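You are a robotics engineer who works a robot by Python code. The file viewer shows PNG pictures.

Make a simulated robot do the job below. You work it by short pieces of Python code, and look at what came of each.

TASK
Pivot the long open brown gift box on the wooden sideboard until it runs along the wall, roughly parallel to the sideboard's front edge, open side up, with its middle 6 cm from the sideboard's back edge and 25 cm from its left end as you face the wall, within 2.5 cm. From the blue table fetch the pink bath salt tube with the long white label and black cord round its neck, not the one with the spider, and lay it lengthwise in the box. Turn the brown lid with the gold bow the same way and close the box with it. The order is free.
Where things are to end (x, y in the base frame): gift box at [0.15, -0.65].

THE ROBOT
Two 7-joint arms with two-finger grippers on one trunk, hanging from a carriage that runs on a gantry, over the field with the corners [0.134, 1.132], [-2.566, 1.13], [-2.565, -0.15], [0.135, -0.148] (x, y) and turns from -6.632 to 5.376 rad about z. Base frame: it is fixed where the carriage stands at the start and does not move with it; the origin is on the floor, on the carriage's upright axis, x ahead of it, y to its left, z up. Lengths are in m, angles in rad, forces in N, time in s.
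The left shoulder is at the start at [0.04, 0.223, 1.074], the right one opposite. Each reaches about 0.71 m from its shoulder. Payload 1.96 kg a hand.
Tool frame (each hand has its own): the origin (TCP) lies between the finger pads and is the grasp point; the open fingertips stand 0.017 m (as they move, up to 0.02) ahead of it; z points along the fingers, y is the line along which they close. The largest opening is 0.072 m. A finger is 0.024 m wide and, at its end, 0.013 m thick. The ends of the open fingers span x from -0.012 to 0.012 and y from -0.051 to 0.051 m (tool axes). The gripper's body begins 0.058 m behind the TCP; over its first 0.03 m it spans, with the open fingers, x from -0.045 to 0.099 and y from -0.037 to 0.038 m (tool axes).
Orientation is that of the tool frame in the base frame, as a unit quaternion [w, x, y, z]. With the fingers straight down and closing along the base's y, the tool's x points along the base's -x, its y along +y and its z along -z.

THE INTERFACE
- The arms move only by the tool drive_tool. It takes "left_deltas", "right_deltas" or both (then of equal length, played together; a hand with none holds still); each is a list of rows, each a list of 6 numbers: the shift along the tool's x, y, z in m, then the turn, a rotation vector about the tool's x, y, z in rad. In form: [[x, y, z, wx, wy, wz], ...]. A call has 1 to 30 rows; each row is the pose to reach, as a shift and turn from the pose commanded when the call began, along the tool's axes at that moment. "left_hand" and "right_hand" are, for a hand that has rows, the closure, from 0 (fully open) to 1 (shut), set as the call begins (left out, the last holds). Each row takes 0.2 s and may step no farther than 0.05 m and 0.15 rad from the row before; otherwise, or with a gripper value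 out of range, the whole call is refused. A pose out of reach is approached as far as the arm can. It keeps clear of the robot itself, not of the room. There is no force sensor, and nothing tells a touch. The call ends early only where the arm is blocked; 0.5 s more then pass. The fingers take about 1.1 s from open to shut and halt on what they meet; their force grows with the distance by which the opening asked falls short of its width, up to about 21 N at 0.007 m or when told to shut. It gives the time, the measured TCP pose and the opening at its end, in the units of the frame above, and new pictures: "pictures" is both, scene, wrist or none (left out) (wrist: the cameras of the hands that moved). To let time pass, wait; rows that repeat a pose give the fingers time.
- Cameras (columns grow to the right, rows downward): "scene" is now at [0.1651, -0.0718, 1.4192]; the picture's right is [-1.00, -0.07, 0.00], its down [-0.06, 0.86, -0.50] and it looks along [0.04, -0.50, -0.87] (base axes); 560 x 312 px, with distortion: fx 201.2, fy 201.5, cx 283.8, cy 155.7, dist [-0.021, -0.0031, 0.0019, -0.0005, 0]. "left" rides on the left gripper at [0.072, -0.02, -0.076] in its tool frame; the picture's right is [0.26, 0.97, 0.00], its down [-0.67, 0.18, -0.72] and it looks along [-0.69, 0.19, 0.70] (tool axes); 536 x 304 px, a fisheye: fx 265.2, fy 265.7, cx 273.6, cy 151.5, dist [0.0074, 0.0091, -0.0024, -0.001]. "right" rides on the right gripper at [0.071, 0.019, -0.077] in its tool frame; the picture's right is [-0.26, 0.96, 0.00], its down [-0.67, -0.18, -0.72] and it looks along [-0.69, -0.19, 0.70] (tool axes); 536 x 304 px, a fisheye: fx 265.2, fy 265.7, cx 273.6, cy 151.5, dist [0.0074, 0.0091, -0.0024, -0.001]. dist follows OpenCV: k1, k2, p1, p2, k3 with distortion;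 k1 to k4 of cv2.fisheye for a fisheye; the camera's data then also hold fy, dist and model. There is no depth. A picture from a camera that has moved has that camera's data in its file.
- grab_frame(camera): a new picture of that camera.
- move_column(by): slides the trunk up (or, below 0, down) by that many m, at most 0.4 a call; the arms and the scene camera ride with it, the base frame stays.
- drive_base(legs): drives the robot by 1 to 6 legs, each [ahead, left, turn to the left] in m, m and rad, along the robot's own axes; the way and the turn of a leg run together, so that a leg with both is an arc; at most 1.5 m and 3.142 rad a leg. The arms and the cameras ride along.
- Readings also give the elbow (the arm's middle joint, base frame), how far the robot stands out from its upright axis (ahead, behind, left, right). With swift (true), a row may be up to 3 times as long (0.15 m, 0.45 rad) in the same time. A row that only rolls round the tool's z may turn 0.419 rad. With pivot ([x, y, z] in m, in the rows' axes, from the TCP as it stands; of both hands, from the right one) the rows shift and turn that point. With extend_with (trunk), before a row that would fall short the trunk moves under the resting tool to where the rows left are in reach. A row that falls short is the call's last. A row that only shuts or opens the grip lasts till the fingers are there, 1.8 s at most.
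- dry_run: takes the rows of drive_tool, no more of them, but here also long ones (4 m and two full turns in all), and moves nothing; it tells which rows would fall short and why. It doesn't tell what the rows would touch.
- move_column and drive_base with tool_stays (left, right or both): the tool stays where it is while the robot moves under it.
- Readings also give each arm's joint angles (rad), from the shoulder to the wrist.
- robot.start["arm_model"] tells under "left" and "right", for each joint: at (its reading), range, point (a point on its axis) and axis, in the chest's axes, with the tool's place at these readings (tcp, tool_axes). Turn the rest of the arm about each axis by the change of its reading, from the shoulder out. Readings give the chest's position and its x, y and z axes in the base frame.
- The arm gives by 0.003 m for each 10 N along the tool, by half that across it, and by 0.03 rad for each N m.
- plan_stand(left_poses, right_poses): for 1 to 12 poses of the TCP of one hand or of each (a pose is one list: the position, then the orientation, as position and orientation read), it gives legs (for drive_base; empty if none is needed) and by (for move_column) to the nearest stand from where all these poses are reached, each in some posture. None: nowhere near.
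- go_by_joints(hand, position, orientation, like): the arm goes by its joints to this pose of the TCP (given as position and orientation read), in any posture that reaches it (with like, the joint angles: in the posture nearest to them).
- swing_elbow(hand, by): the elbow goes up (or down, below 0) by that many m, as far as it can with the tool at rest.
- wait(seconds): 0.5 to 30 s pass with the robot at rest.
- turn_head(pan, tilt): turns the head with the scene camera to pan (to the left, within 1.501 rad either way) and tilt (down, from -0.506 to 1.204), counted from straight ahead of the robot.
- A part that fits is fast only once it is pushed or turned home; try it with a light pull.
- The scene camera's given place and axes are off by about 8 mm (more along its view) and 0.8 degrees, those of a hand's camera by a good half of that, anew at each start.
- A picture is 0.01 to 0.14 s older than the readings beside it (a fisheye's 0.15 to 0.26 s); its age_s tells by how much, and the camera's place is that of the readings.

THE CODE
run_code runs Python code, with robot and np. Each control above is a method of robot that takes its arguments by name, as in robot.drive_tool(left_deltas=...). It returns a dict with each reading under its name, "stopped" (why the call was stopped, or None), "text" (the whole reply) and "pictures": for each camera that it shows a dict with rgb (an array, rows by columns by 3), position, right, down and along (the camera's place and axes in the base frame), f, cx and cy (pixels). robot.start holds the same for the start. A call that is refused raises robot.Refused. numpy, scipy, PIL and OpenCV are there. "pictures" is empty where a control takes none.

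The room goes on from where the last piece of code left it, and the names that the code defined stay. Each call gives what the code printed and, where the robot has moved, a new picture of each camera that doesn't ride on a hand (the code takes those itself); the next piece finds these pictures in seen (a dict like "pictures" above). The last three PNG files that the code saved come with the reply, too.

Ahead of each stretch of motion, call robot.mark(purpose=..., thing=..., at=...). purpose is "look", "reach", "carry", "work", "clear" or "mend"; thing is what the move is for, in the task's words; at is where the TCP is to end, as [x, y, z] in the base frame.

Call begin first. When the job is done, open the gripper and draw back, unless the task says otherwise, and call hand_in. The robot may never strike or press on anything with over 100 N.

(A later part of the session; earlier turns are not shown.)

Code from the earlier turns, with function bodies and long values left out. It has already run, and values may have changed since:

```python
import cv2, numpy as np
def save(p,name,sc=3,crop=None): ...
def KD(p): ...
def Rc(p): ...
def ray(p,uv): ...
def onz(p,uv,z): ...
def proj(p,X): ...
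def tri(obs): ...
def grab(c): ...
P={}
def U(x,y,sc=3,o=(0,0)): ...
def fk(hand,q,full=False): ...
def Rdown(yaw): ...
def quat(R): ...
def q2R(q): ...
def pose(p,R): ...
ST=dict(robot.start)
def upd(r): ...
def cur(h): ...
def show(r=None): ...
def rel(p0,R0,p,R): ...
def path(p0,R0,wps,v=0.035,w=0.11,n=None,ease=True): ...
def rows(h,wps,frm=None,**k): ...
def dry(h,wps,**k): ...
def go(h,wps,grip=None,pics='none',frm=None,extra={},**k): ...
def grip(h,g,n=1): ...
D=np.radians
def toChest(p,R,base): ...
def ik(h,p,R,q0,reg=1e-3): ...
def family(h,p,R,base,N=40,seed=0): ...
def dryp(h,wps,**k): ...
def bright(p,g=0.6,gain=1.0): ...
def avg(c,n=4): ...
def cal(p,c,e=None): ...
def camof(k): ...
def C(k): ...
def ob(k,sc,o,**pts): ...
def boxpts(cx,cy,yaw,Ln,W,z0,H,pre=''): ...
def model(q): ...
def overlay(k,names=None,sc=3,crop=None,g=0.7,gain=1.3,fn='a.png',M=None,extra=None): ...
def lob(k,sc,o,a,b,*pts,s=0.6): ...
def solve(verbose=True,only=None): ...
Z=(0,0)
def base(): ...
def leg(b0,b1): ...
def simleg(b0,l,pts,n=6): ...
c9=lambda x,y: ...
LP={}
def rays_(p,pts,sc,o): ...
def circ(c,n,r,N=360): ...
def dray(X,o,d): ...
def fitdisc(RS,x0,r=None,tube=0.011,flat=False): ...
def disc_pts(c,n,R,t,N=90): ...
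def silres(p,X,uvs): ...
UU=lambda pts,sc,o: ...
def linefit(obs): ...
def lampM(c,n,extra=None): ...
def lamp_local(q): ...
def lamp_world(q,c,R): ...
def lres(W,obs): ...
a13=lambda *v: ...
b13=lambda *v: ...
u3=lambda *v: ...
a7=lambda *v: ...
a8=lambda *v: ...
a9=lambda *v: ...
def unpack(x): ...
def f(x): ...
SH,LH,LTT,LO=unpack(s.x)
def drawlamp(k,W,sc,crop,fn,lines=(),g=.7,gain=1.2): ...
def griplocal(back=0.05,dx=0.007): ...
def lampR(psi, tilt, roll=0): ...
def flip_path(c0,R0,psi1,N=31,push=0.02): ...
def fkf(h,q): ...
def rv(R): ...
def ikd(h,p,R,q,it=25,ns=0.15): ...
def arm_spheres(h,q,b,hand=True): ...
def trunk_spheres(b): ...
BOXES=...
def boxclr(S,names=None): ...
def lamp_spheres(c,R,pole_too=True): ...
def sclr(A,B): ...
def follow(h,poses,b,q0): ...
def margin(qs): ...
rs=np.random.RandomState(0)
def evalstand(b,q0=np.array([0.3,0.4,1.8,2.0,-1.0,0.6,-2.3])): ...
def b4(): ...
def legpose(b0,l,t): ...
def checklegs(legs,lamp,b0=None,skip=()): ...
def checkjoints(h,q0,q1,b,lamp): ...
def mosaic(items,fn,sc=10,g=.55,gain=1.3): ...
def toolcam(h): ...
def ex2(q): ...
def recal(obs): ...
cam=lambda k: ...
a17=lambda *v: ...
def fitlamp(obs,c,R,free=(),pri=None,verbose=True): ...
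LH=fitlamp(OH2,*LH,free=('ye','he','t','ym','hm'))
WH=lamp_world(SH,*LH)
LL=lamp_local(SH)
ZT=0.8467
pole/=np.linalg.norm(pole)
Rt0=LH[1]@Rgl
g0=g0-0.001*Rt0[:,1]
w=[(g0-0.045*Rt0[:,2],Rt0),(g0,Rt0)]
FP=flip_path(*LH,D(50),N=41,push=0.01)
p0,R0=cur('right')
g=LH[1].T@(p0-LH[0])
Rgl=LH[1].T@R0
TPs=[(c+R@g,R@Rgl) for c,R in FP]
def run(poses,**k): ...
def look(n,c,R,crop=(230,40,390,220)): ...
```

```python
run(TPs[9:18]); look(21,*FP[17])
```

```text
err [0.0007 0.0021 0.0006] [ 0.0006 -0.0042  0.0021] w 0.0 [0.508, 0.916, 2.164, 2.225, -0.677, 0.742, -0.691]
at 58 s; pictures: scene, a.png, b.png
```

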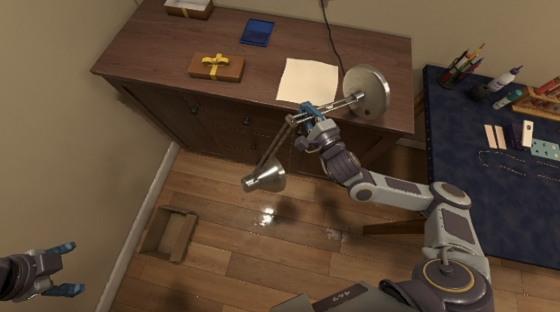

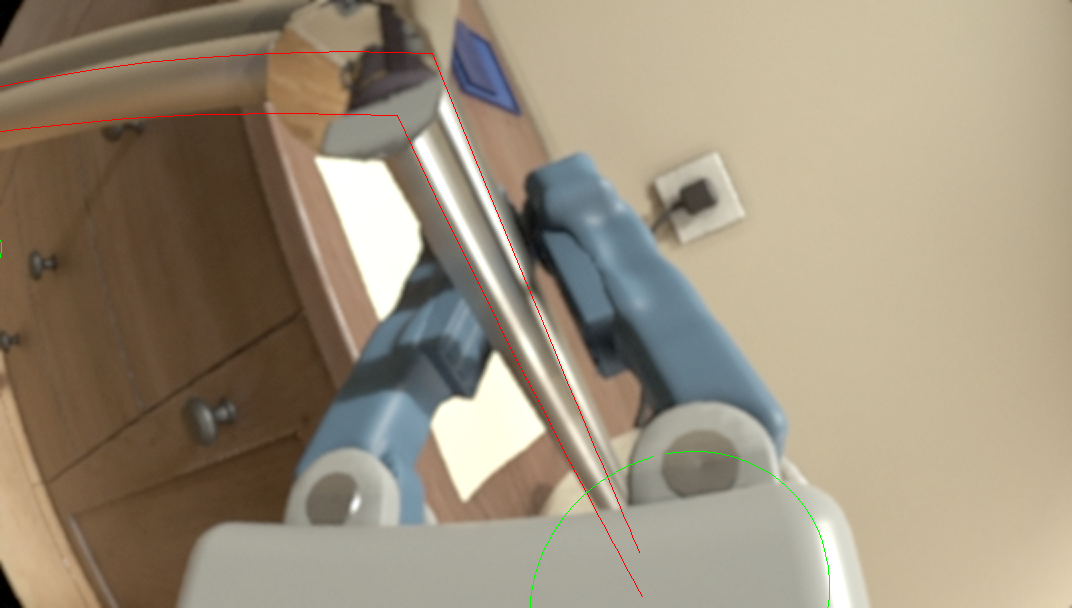

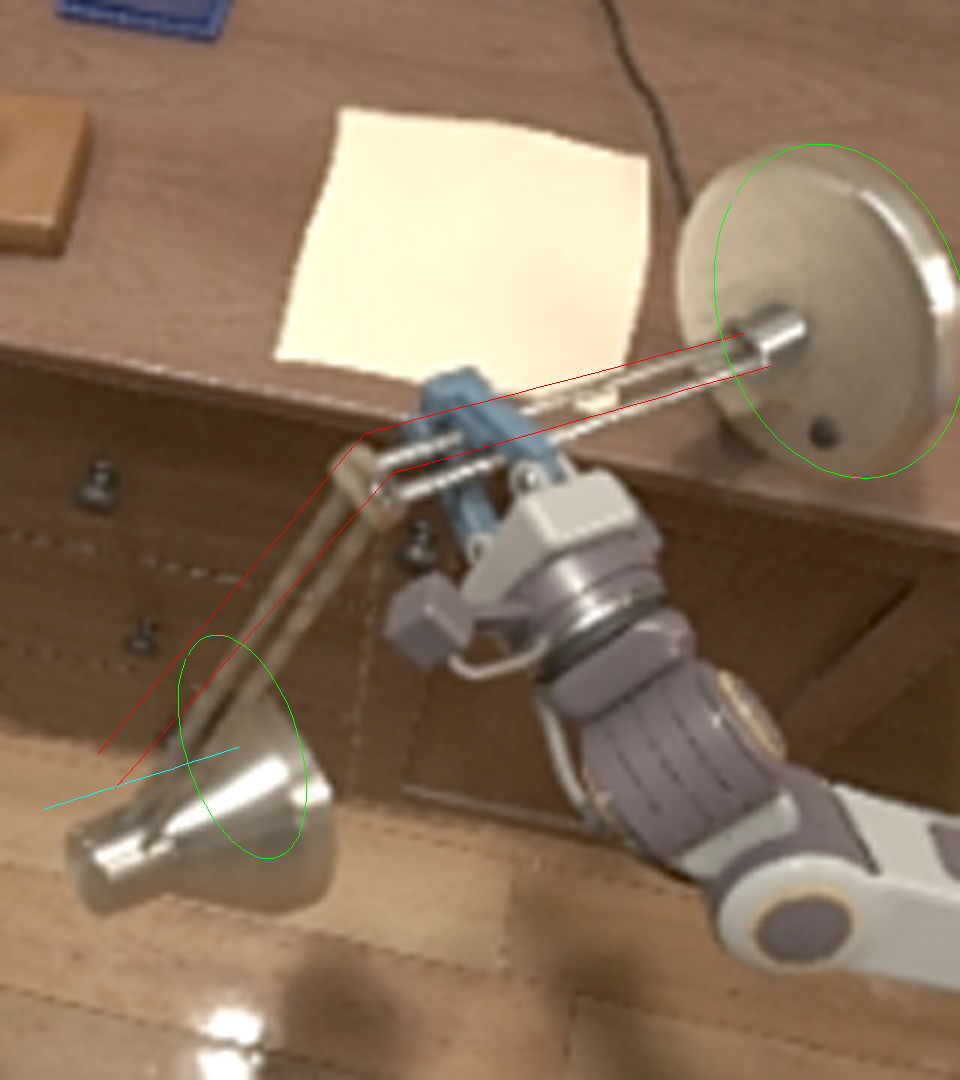

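```python
S21,R21=C('scene21'),C('right21'); s6=lambda *v:UU(v,6,(230,40)); u2=lambda *v:UU(v,2,Z)
save(bright(P['scene21'],.7,1.2),'c.png',10,(330,50,410,130))
O=[('s',S21,'disc',s6((677,270),(695,205),(760,153),(830,145),(900,180),(860,478),(780,460),(720,405),(685,330))),('p',S21,'switch',s6((823,433))[0]),
 ('p',S21,'elbow',s6((365,483))[0]),('l',S21,'elbow+','foot+',s6((400,455),(560,405),(690,352))),('l',S21,'elbow-','foot-',s6((420,488),(600,425),(720,380))),
 ('l',S21,'elbow+','neck+',s6((320,520),(190,705))),('l',S21,'elbow-','neck-',s6((345,545),(225,715))),('p',S21,'top',s6((85,872))[0],.5),
 ('l',R21,'elbow-','foot-',u2((420,175),(510,345),(600,495))),('l',R21,'elbow-','neck-',u2((250,88),(20,120))),('p',R21,'elbow-',u2((365,78))[0],.3)]
lowpri=lambda W:[(W['disc'][:,2].min()-ZT)/0.002]
L21=fitlamp(O,*FP[17],pri=lowpri); W=lamp_world(SH,*L21); d=W['disc']; print('low',d[d[:,2].argmin()],'cord',np.linalg.norm(W['cord']-LP['plug']))
p0,R0=cur('right')
for n in('elbow+','elbow-','foot+','foot-'): print(n,R0.T@(W[n]-p0))
drawlamp('scene21',W,6,(230,40,400,220),'b.png'); drawlamp('right21',W,2,None,'a.png')
```

```text
rms 0.99 shift [0.008  0.0033 0.0059] [2.8 2.4 4.3] [] c [-0.5943 -0.2926  0.9373] psi,roll,tilt [45.2  3.7 86.2]
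low [-0.5889 -0.2901  0.8526] cord 0.35936343027902673
elbow+ [ 0.0565  0.0038 -0.0082]
elbow- [ 0.0553  0.0057 -0.0303]
foot+ [-0.1715  0.0031  0.0044]
foot- [-0.1727  0.005  -0.0177]
at 58 s; pictures: c.png, b.png, a.png
```

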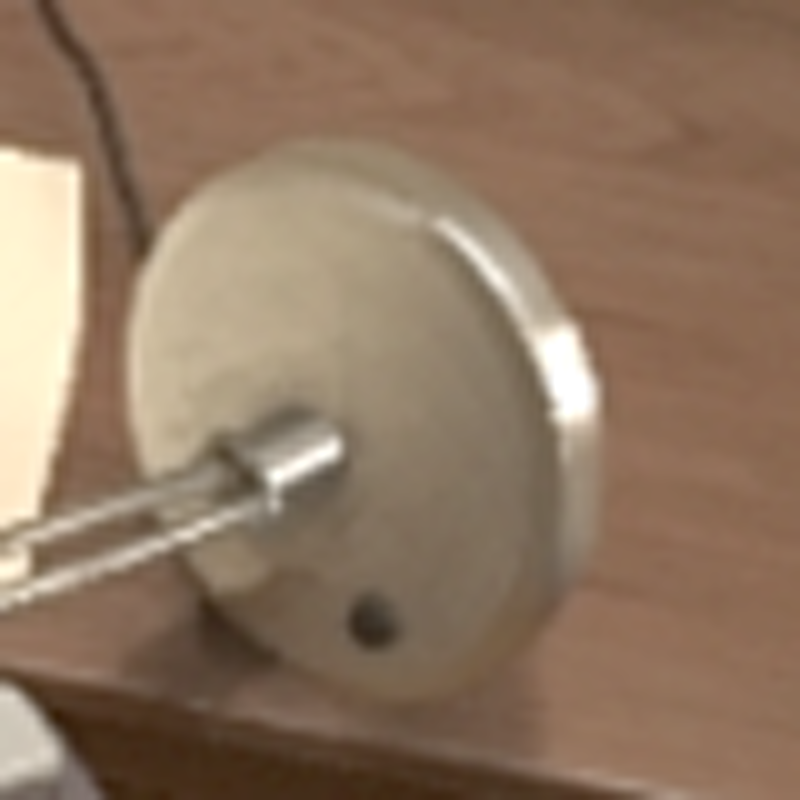

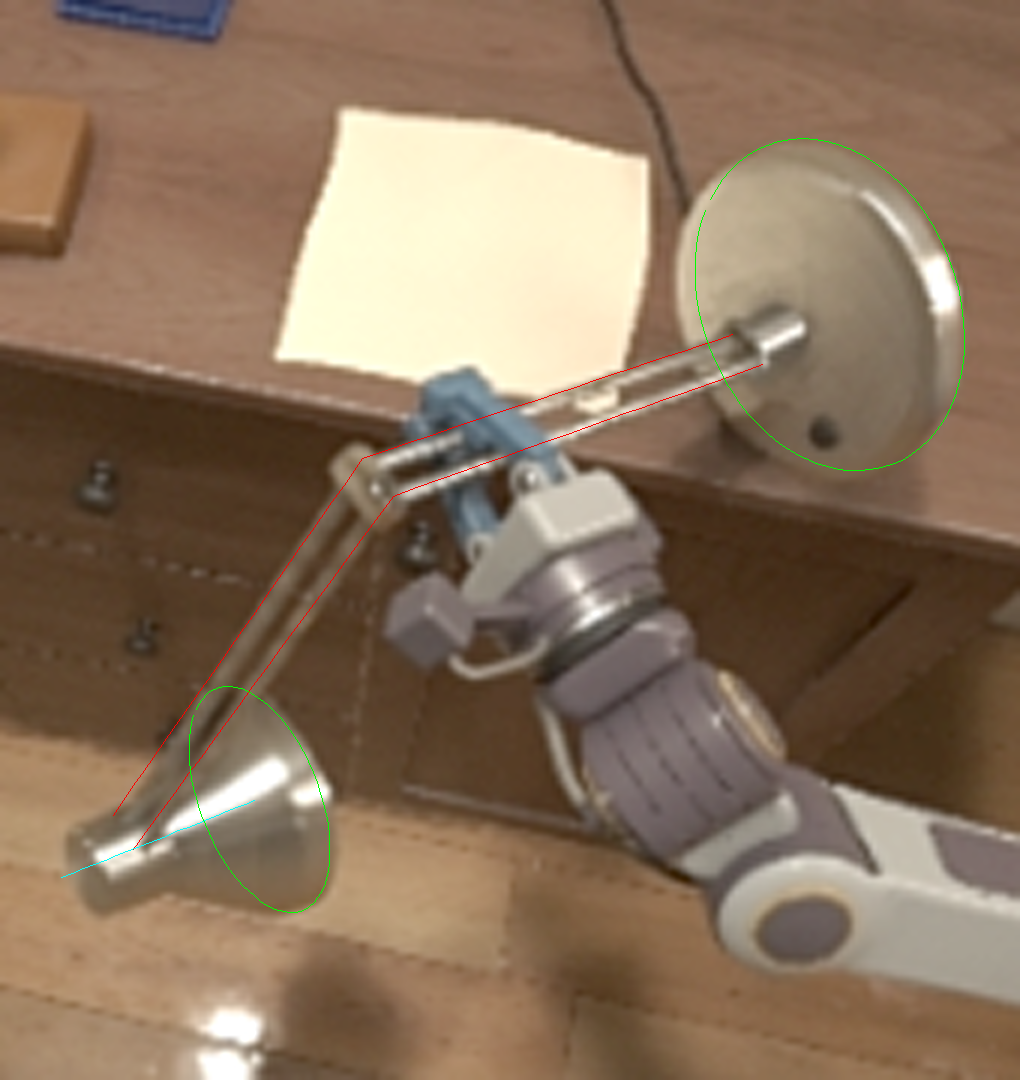

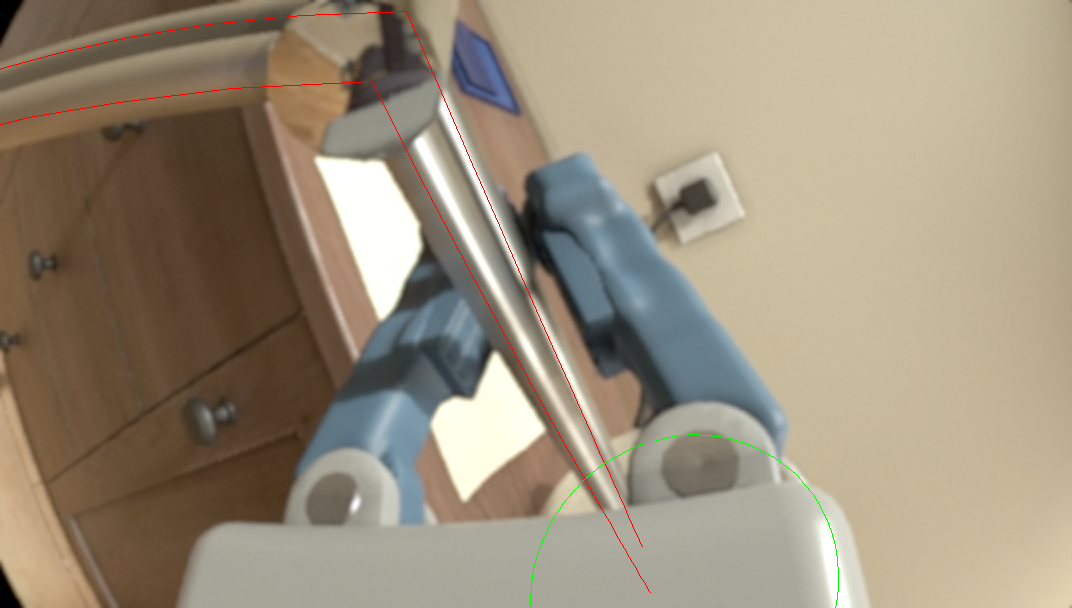

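```python
FP=flip_path(*L21,D(50),N=25,push=0.006)
p0,R0=cur('right'); g=L21[1].T@(p0-L21[0]); Rgl=L21[1].T@R0
TPs=[(c+R@g,R@Rgl) for c,R in FP]; print(TPs[12][0],TPs[-1][0],FP[-1][0])
dry('right',TPs[2::2])
run(TPs[1:13]); look(22,*FP[12],crop=(250,10,430,190))
```

```text
[-0.5448 -0.2549  1.0844] [-0.6606 -0.3912  1.0611] [-0.6514 -0.3547  0.8467]
every row is in reach
err [0.0012 0.001  0.0015] [0.0003 0.0048 0.0027] w 0.0 [0.925, 1.546, 2.206, 2.091, -0.01, 0.363, 1.016]
at 61 s; pictures: scene, a.png, b.png
```

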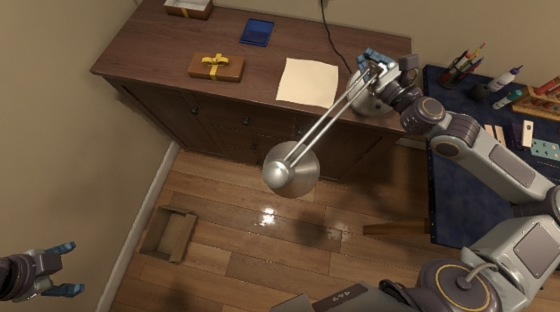

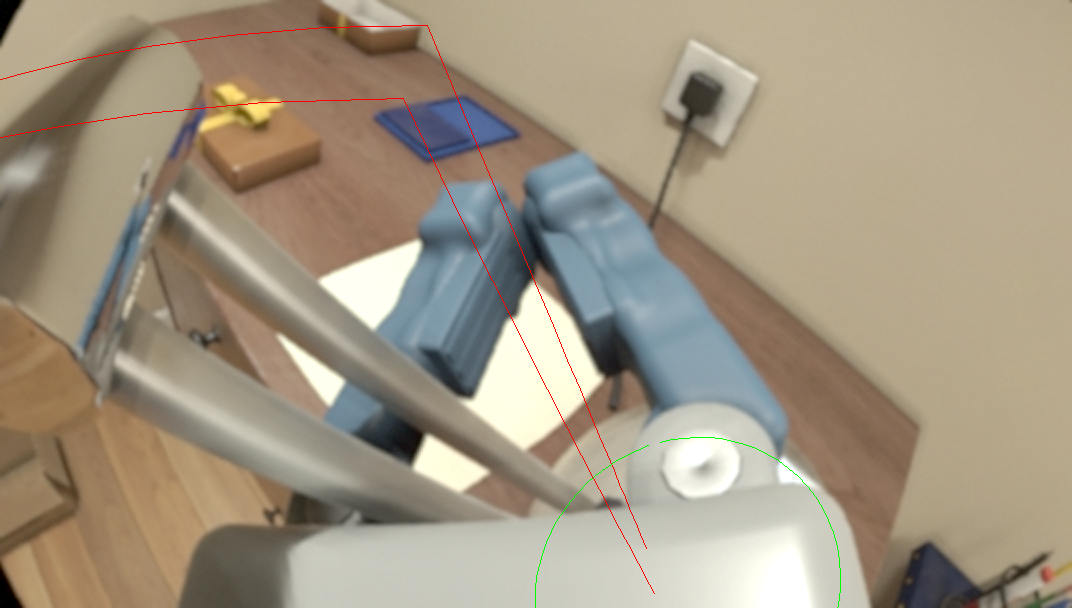

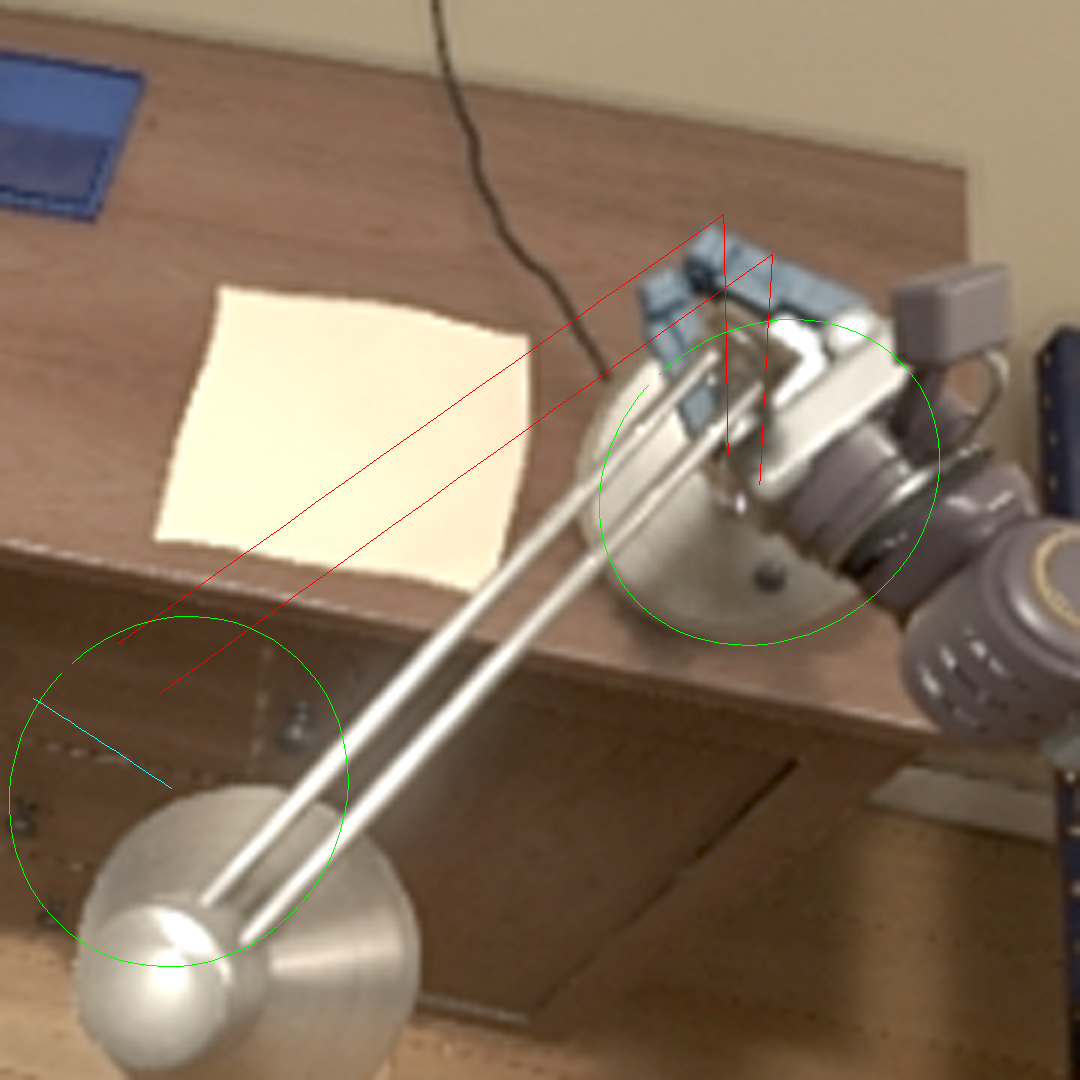

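```python
S22,R22=C('scene22'),C('right22'); s6=lambda *v:UU(v,6,(250,10))
O=[('s',S22,'disc',s6((578,470),(595,405),(640,360),(600,560),(660,615),(730,637),(810,622),(850,595))),('p',S22,'switch',s6((770,577))[0]),
 ('p',S22,'elbow',s6((745,365))[0],.5),('l',S22,'elbow+','neck+',s6((690,380),(400,700),(215,893))),('l',S22,'elbow-','neck-',s6((730,425),(450,720),(255,928))),('p',S22,'top',s6((155,985))[0],.4),
 ('s',S22,'rim',s6((260,785),(380,835),(420,950),(390,1050))),
 ('l',R22,'elbow-','foot-',u2((170,385),(400,490))),('l',R22,'elbow+','foot+',u2((200,215),(400,375),(570,495)))]
L22=fitlamp(O,*FP[12],pri=lowpri); W=lamp_world(SH,*L22); d=W['disc']; print('low',d[d[:,2].argmin()],'cord',np.linalg.norm(W['cord']-LP['plug']))
p0,R0=cur('right')
for n in('elbow+','elbow-','foot+','foot-'): print(n,R0.T@(W[n]-p0))
drawlamp('scene22',W,6,(250,10,430,210),'b.png'); drawlamp('right22',W,2,None,'a.png')
```

```text
rms 1.75 shift [ 0.0102 -0.0081  0.0045] [-5.3  3.7 11.4] [] c [-0.6271 -0.3439  0.9092] psi,roll,tilt [60.3 -0.1 49.6]
low [-0.5998 -0.2961  0.8445] cord 0.33929731807755154
elbow+ [ 0.0539 -0.0218 -0.0321]
elbow- [ 0.0505 -0.0161 -0.0534]
foot+ [-0.1698 -0.0009  0.0087]
foot- [-0.1732  0.0047 -0.0126]
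at 61 s; pictures: b.png, a.png
```

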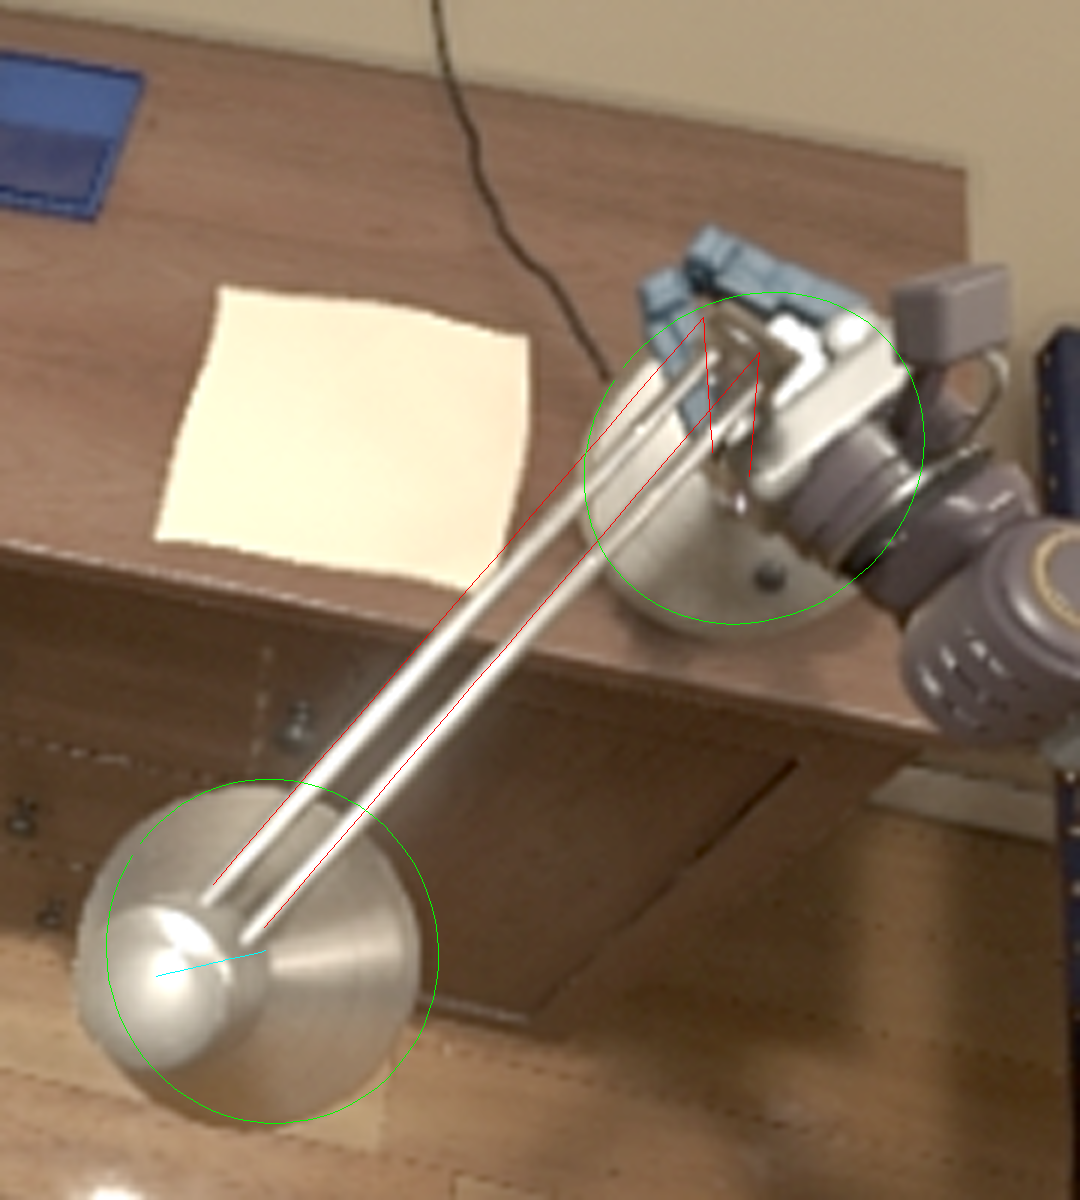

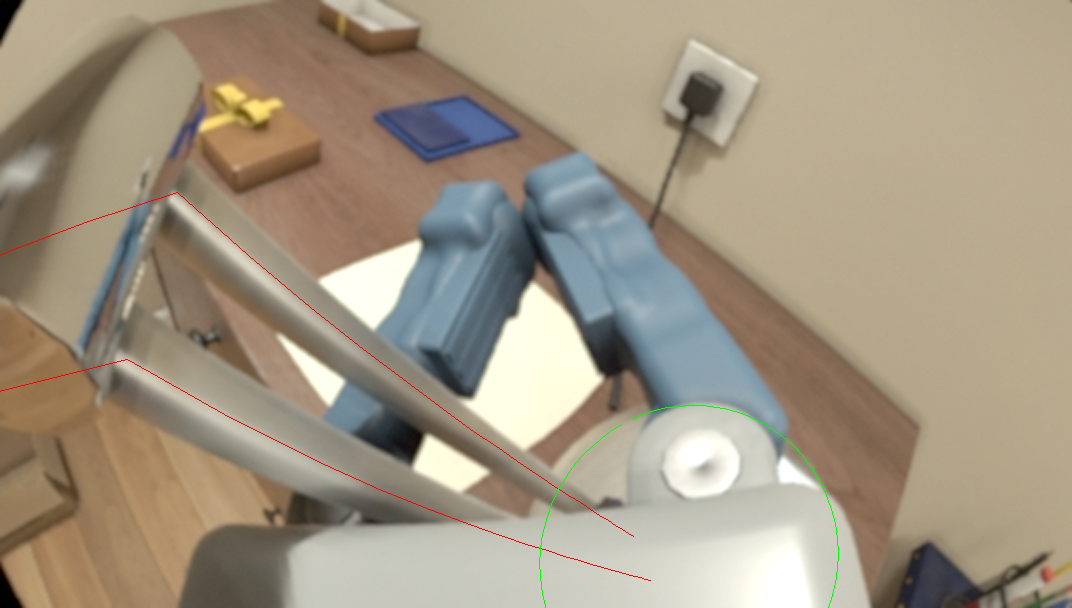

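```python
FP=flip_path(*L22,D(60),N=18,push=0.0)
p0,R0=cur('right'); g=L22[1].T@(p0-L22[0]); Rgl=L22[1].T@R0
TPs=[(c+R@g,R@Rgl) for c,R in FP]; print(TPs[9][0],TPs[-1][0],FP[-1][0])
dry('right',TPs[1:])
run(TPs[1:10]); look(23,*FP[9],crop=(280,0,460,180))
```

```text
[-0.5997 -0.3525  1.0917] [-0.6462 -0.4329  1.0523] [-0.6421 -0.3695  0.8467]
every row is in reach
err [-0.0016 -0.0025  0.    ] [ 0.0021 -0.0022 -0.009 ] w 0.0 [1.127, 1.395, 2.243, 1.536, 0.372, -0.065, 1.375]
at 63 s; pictures: scene, a.png, b.png
```

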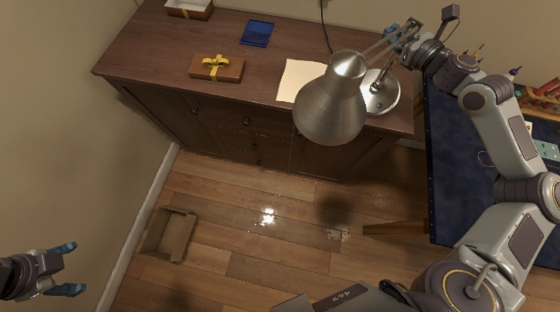

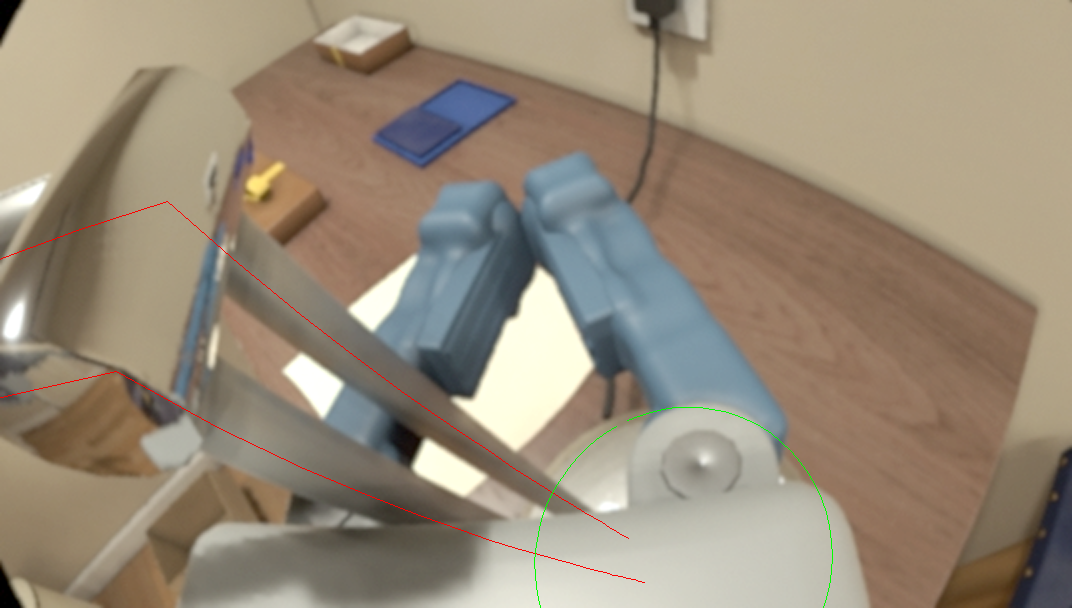

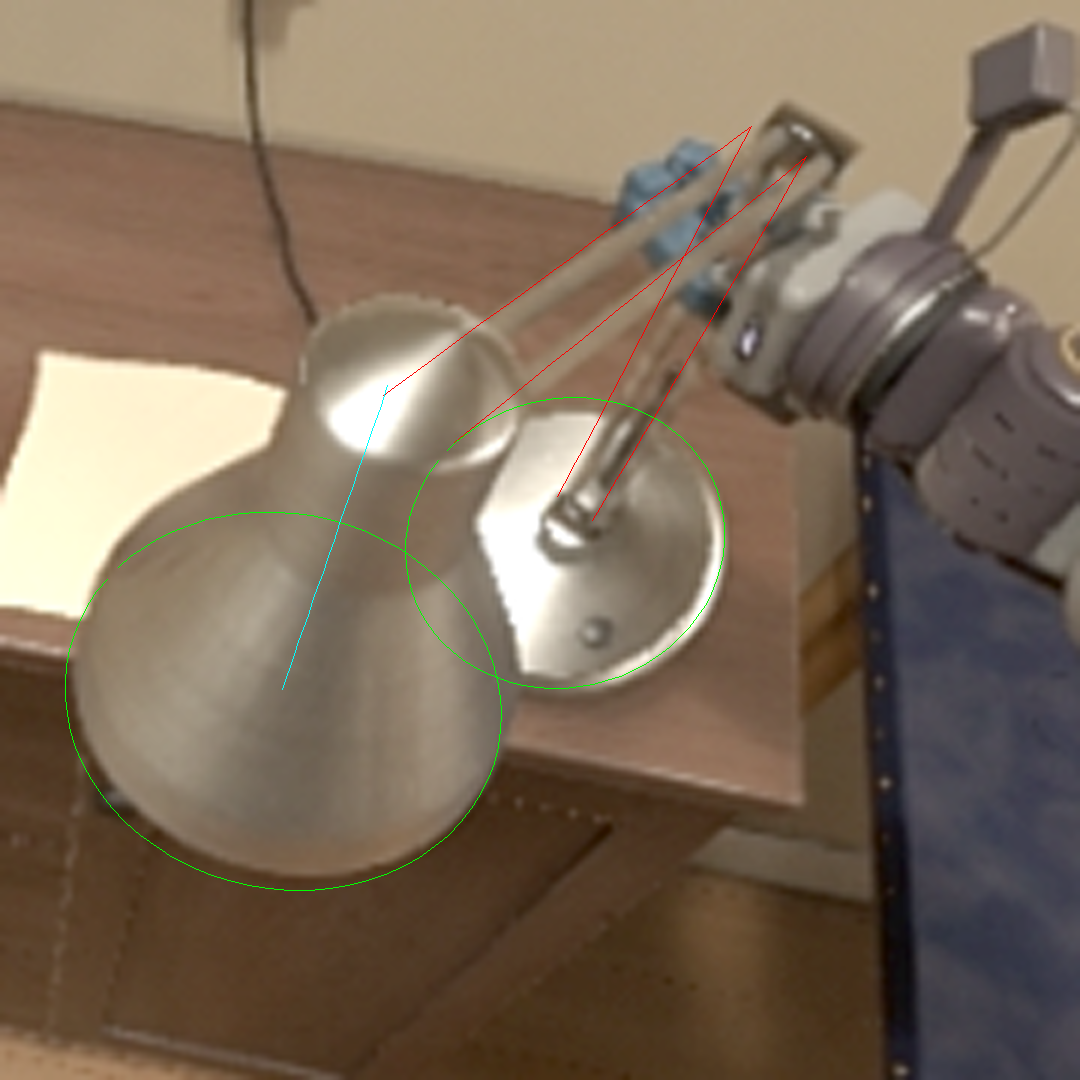

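```python
run(TPs[10:17]); look(24,*FP[17],crop=(280,0,460,180))
P['left24']=avg('left',2); drawlamp('left24',lamp_world(SH,*FP[17]),2,None,'c.png')
```

```text
err [ 0.0027 -0.0002  0.001 ] [-0.0029 -0.0002  0.0089] w 0.0 [1.395, 1.114, 2.135, 0.813, 0.661, -0.412, 1.356]
at 65 s; pictures: scene, a.png, b.png, c.png
```

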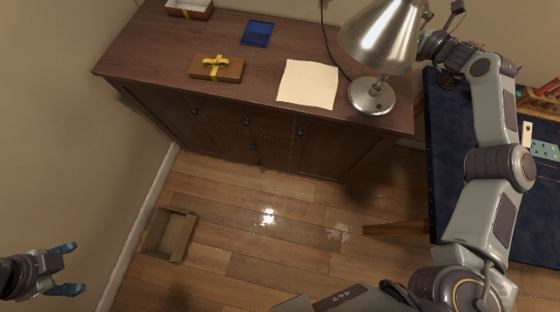

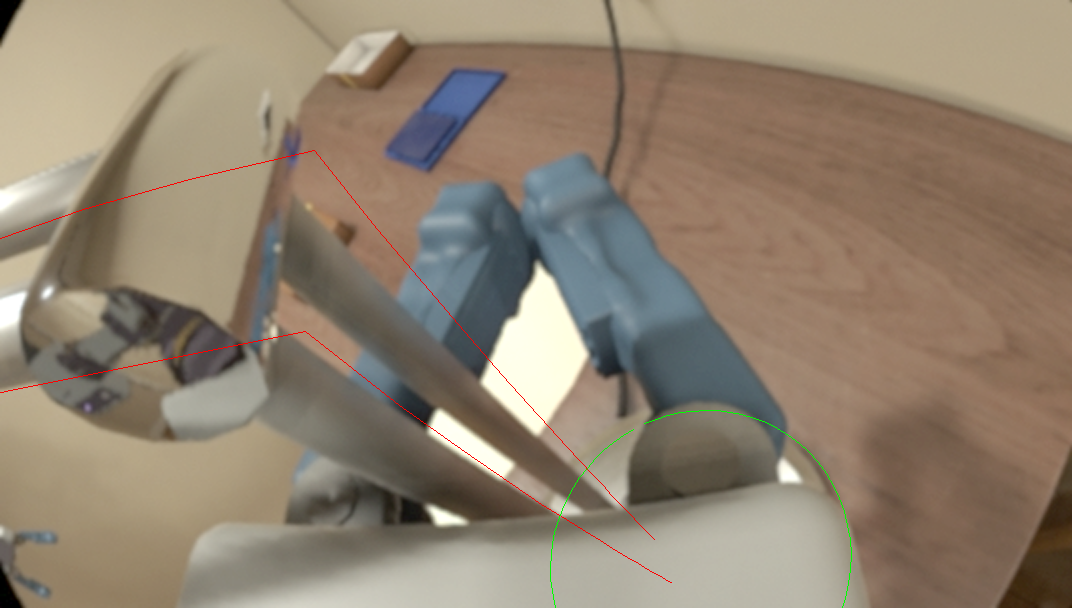

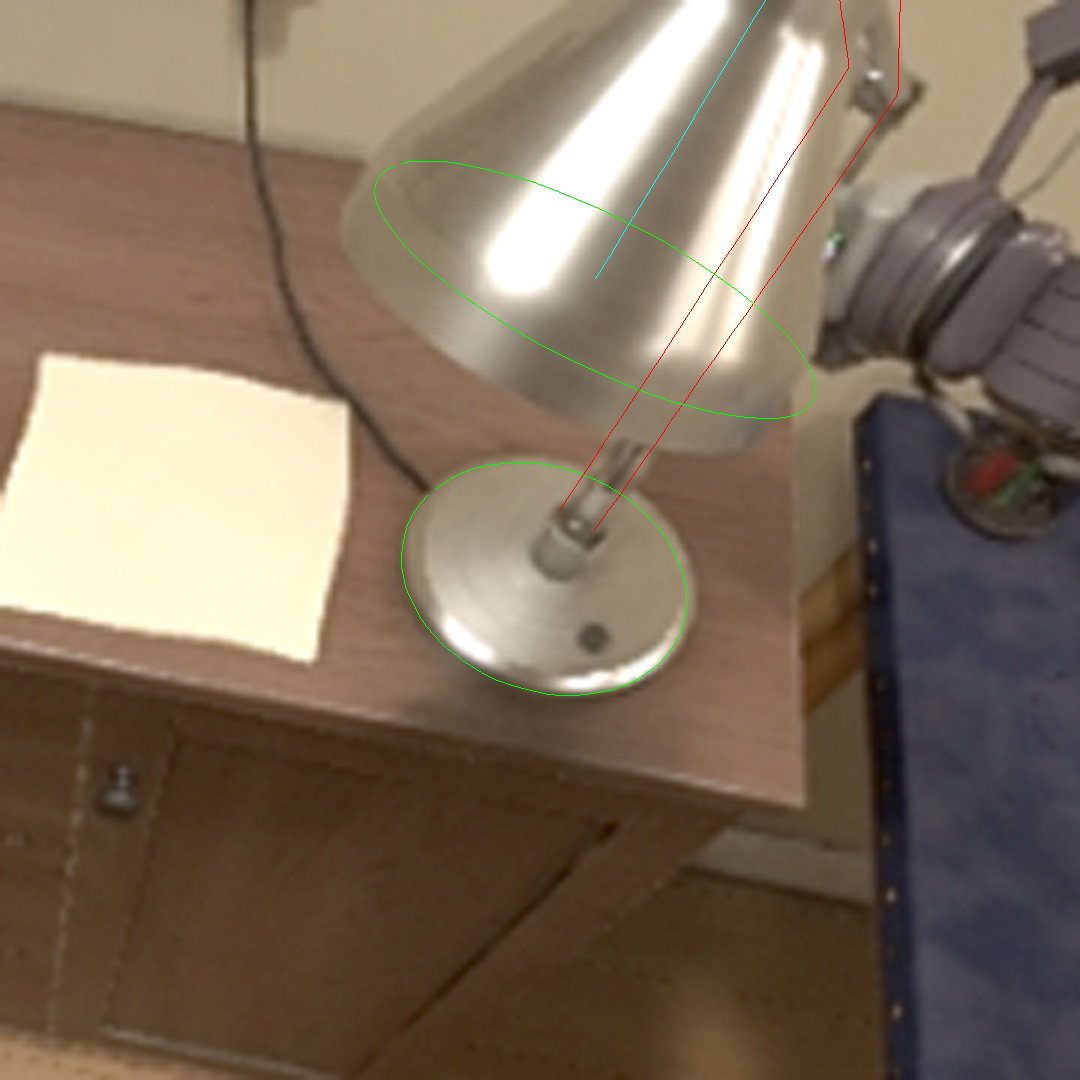

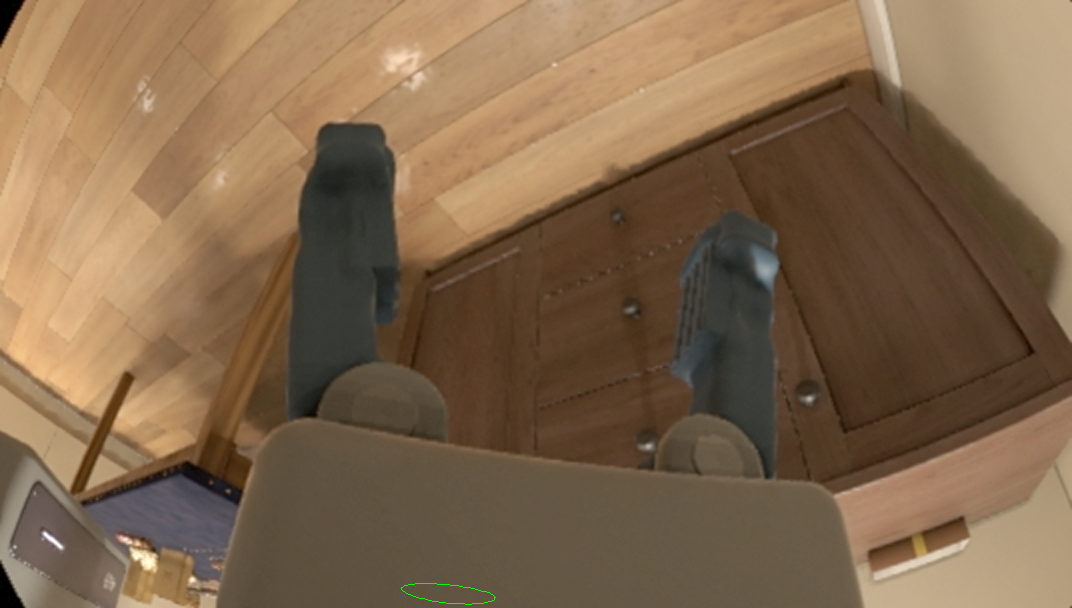

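```python
P['scene24']=avg('scene',5); P['right24']=avg('right',3)
S24,R24=C('scene24'),C('right24'); s6=lambda *v:UU(v,6,(280,0))
O=[('s',S24,'disc',s6((405,540),(440,485),(510,457),(580,462),(670,510),(697,580),(675,655),(600,694),(520,688),(440,640))),('p',S24,'switch',s6((594,637))[0]),
 ('p',S24,'foot',s6((583,522))[0],.5),('p',S24,'elbow-',s6((893,100))[0],.3),('s',S24,'rim',s6((340,235),(400,330),(540,410),(690,455),(760,440))),
 ('l',R24,'elbow-','foot-',u2((300,400),(480,500))),('l',R24,'elbow+','foot+',u2((310,250),(450,375),(600,500)))]
L24=fitlamp(O,*FP[17],pri=lowpri)
flat=lambda W:list((W['disc'][:72:9,2]-ZT)/0.0005)
L24f=fitlamp(O,*FP[17],pri=flat)
p0,R0=cur('right')
for Lx in(L24,L24f):
    W=lamp_world(SH,*Lx)
    for n in('elbow+','elbow-','foot+','foot-'): print(n,R0.T@(W[n]-p0))
drawlamp('scene24',W,6,(280,0,460,180),'b.png'); drawlamp('right24',W,2,None,'a.png'); show()
```

```text
rms 0.63 shift [-0.001   0.0007  0.0015] [-1.2  1.8  0.6] [] c [-0.6432 -0.3687  0.8482] psi,roll,tilt [60.6  1.   1.9]
rms 1.50 shift [ 0.0029  0.002  -0.0002] [-0.9  0.9  0.3] [] c [-0.6392 -0.3675  0.8465] psi,roll,tilt [60.3  0.3  1.2]
elbow+ [ 0.0512 -0.0161 -0.0286]
elbow- [ 0.0483 -0.0102 -0.0499]
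foot+ [-0.1735  0.0041  0.0072]
foot- [-0.1763  0.0099 -0.0141]
elbow+ [ 0.0493 -0.0151 -0.0288]
elbow- [ 0.0461 -0.0093 -0.05  ]
foot+ [-0.1753  0.0016  0.0091]
foot- [-0.1784  0.0074 -0.0121]
t 65.4 stopped None base [-0.5311, 0.3432, -0.994] chest [-0.5311, 0.3396, 1.0945]
left [-0.0204  0.3141  0.9688] yaw 43.5 z [ 0.0007 -0.0019 -1.    ] w 0.072 q [2.96, 1.075, 0.244, 1.929, 1.421, -0.464, -2.459] elb [-0.1067, 0.5094, 1.2175]
right [-0.6382 -0.4239  1.0602] yaw -93.7 z [ 0.7249 -0.6541 -0.2159] w 0.0 q [1.395, 1.114, 2.135, 0.813, 0.661, -0.412, 1.356] elb [-0.8071, -0.0516, 1.0851]
at 65 s; pictures: b.png, a.png
```

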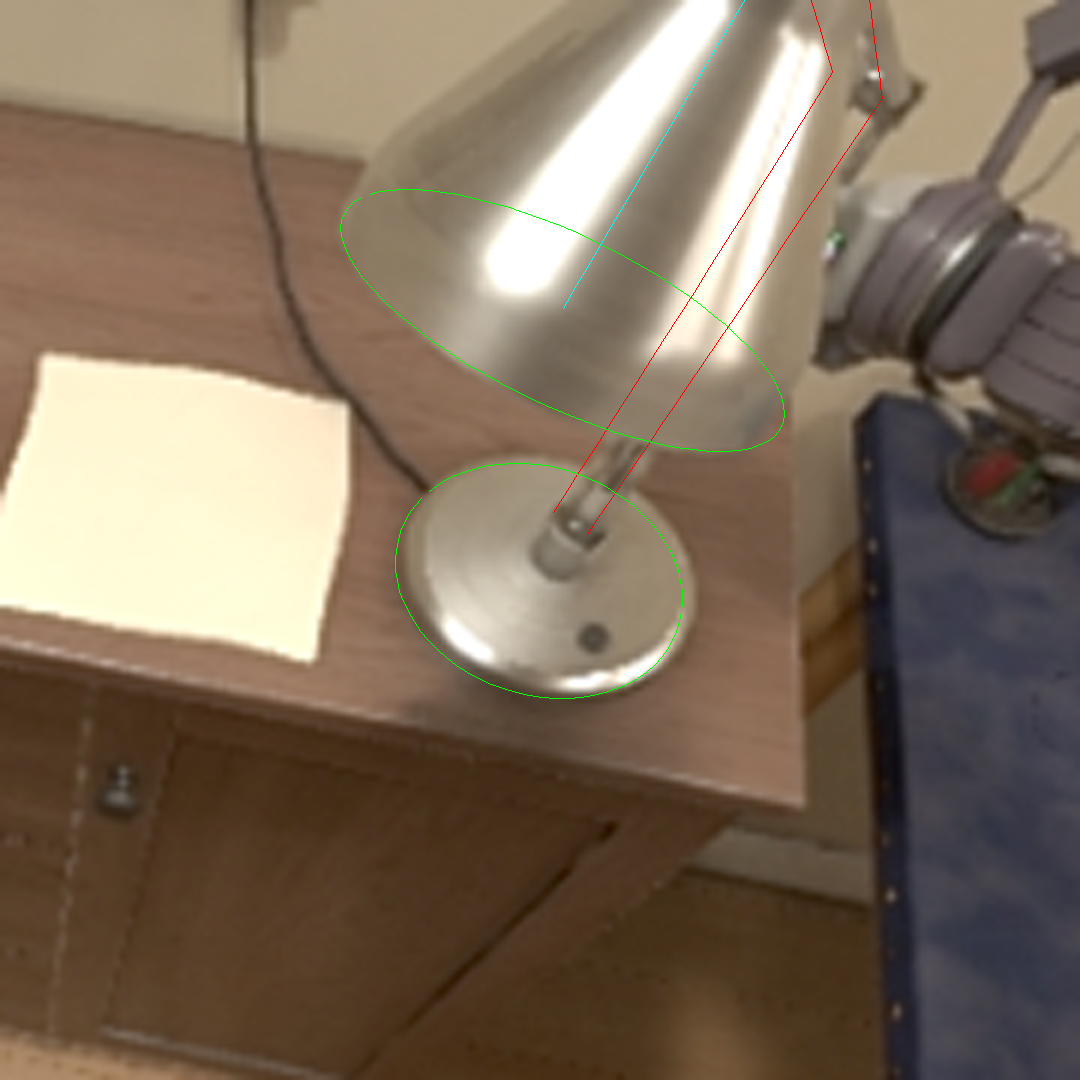

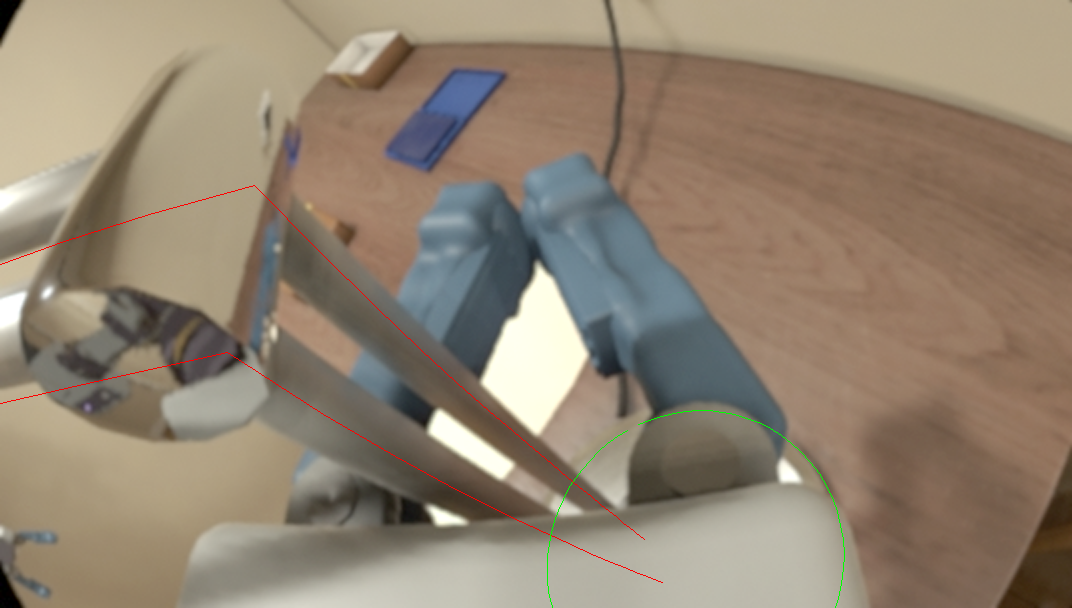

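```python
LU=(np.array([-0.642,-0.368,ZT]),lampR(D(60.5),0)); LF=(np.array([-0.707,-0.598,ZT]),lampR(D(72),0))
p0,R0=cur('right'); gU=LU[1].T@(p0-LU[0]); RgU=LU[1].T@R0; print(gU)
g2=gU-0.095*pole; g2=g2-0.012*RgU[:,2]
def lerpL(t): return LU[0]+(LF[0]-LU[0])*t,lampR(D(60.5+11.5*t),0)
PB=[(p0,R0),(LU[0]+LU[1]@g2,R0)]+[(lerpL(t)[0]+lerpL(t)[1]@g2,lerpL(t)[1]@RgU) for t in(.25,.5,.75,1)]
PB.append((PB[-1][0]-0.10*PB[-1][1][:,2]+[0,0.01,0.02],PB[-1][1]))
LB=[lamp_spheres(*LU)]*2+[lamp_spheres(*lerpL(t)) for t in(.25,.5,.75,1,1)]
print([p.round(3) for p,R in PB])
print('pen holder',onz(C('scene14'),U(1292,290),0.745),tri([(C('scene14'),U(1383,198)),(C('right14'),U(252,520))]))
BOXES['stuff']=([-2.54,-0.69,0.7],[-0.96,-0.50,0.94])
qR=np.array(ST['right_joint angles']); qL=np.array(ST['left_joint angles']); bA=b4()
def evalB(b):
    qs,ok=follow('right',PB,b,qR)
    if not ok: return (-1,b,None,None,None)
    AS=[arm_spheres('right',q,b) for q in qs]
    ca=min(sclr(a[:18],L) for a,L in zip(AS,LB)); cb=min(min(boxclr(a[:19]).values()) for a in AS)
    T=trunk_spheres(b); AL=arm_spheres('left',qL,b); ct=min(sclr(T,L) for L in LB); cl=min(min(sclr(AL,L) for L in LB),min(boxclr(AL).values()),min(boxclr(T).values())); cs=min(sclr(a[3:],T) for a in AS)
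    return (min(margin(qs).min()/4,ca,cb,ct,cl,cs+0.03,(qs[:,3].min()-0.7)/2)-0.02*np.linalg.norm(np.array(b[:3])-bA[:3]),b,margin(qs),(ca,cb,ct,cl,cs),qs)
bb=evalB((-0.76,0.10,D(-60),bA[3]))
for it in range(300):
    b=tuple(np.array(bb[1])+rs.randn(4)*[0.02,0.02,0.06,0]); r_=evalB(b)
    if r_[0]>bb[0]: bb=r_
print(round(bb[0],3),np.round(bb[1],3),bb[2].round(2),np.round(bb[3],2)); print(bb[4].round(2))
```

```text
[ 0.0308 -0.0468  0.2135]
[array([-0.638, -0.424,  1.06 ]), array([-0.637, -0.398,  0.97 ]), array([-0.652, -0.455,  0.97 ]), array([-0.666, -0.513,  0.97 ]), array([-0.681, -0.57 ,  0.97 ]), array([-0.696, -0.627,  0.97 ]), array([-0.78 , -0.567,  1.012])]
pen holder [[-1.012  -0.6245  0.745 ]] (array([-1.0233, -0.6498,  0.9201]), [np.float64(0.3327152783968468), np.float64(0.37456497722332627)])
0.062 [-0.711  0.118 -0.976  1.094] [1.5  1.15 0.73 0.28 1.04 1.33 0.95] [0.08 0.07 0.15 0.23 0.12]
[[ 1.44  1.32  1.83  2.19  0.43  0.58  2.05]
 [ 1.18  1.32  1.61  2.24 -0.16  0.67  1.64]
 [ 1.24  1.33  1.61  2.01 -0.06  0.39  1.72]
 [ 1.3   1.28  1.61  1.73 -0.01  0.11  1.75]
 [ 1.34  1.17  1.59  1.37  0.03 -0.18  1.74]
 [ 1.38  0.95  1.57  0.84  0.06 -0.54  1.73]
 [ 1.47  1.41  1.57  1.38  0.13 -0.47  1.73]]
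at 65 s; pictures: none, as the robot has not moved
```

```python
Bs=np.array([-0.72,0.105,D(-56.5)]); l=leg(base(),Bs); print(l)
c=checklegs([l],LB[0],skip=('right',))
q=qR.copy()
for t in np.linspace(0,1,6):
    b=legpose(bA,l,t); q,e=ikd('right',*toChest(p0,R0,b),q,20); S=arm_spheres('right',q,b); print(q.round(2),round(e,4),'lamp %.2f box %.2f'%(sclr(S[:18],LB[0]),min(boxclr(S).values())))
```

```text
[0.09235694197902292, -0.28668959529847565, 0.0068889702281942355]
end [-0.72    0.105  -0.9861  1.0945] {('trunk', 'lamp'): 0.146, ('trunk', 'sideboard'): 0.231, ('trunk', 'table'): 0.231, ('left', 'lamp'): 0.256, ('left', 'sideboard'): 0.289}
[ 1.46  1.15  1.94  0.87  0.54 -0.45  1.49] 0.0 lamp 0.08 box 0.19
[ 1.4   1.33  1.88  1.35  0.38 -0.22  1.71] 0.0 lamp 0.08 box 0.19
[ 1.46  1.4   1.78  1.65  0.32 -0.01  1.82] 0.0 lamp 0.08 box 0.19
[1.52 1.42 1.71 1.89 0.31 0.2  1.9 ] 0.0 lamp 0.08 box 0.19
[1.58 1.38 1.66 2.08 0.34 0.42 1.99] 0.0 lamp 0.08 box 0.19
[1.63 1.29 1.63 2.22 0.42 0.64 2.11] 0.0 lamp 0.08 box 0.19
at 65 s; pictures: none, as the robot has not moved
```

```python
robot.mark(purpose='mend',thing='desk lamp, back to its place',at=[-0.696,-0.627,0.97])
r=upd(robot.drive_base(legs=[l],tool_stays='right')); show()
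for cm in('scene','right'): P[cm+'25']=avg(cm,3)
W=lamp_world(SH,*LU); drawlamp('scene25',W,3,None,'b.png'); drawlamp('right25',W,2,None,'a.png')
```

```text
t 72.0 stopped None base [-0.7165, 0.1053, -0.988] chest [-0.7188, 0.1056, 1.0966]
left [-0.2089  0.0827  0.9684] yaw 43.9 z [ 0.0045 -0.0004 -1.    ] w 0.072 q [2.958, 1.077, 0.244, 1.93, 1.419, -0.461, -2.457] elb [-0.2955, 0.2786, 1.2156]
right [-0.6392 -0.4248  1.0594] yaw -92.9 z [ 0.7275 -0.6503 -0.2187] w 0.0 q [1.087, 1.237, 2.253, 2.211, 0.552, 0.644, 2.014] elb [-1.0249, -0.2675, 1.0631]
at 72 s; pictures: scene, b.png, a.png
```

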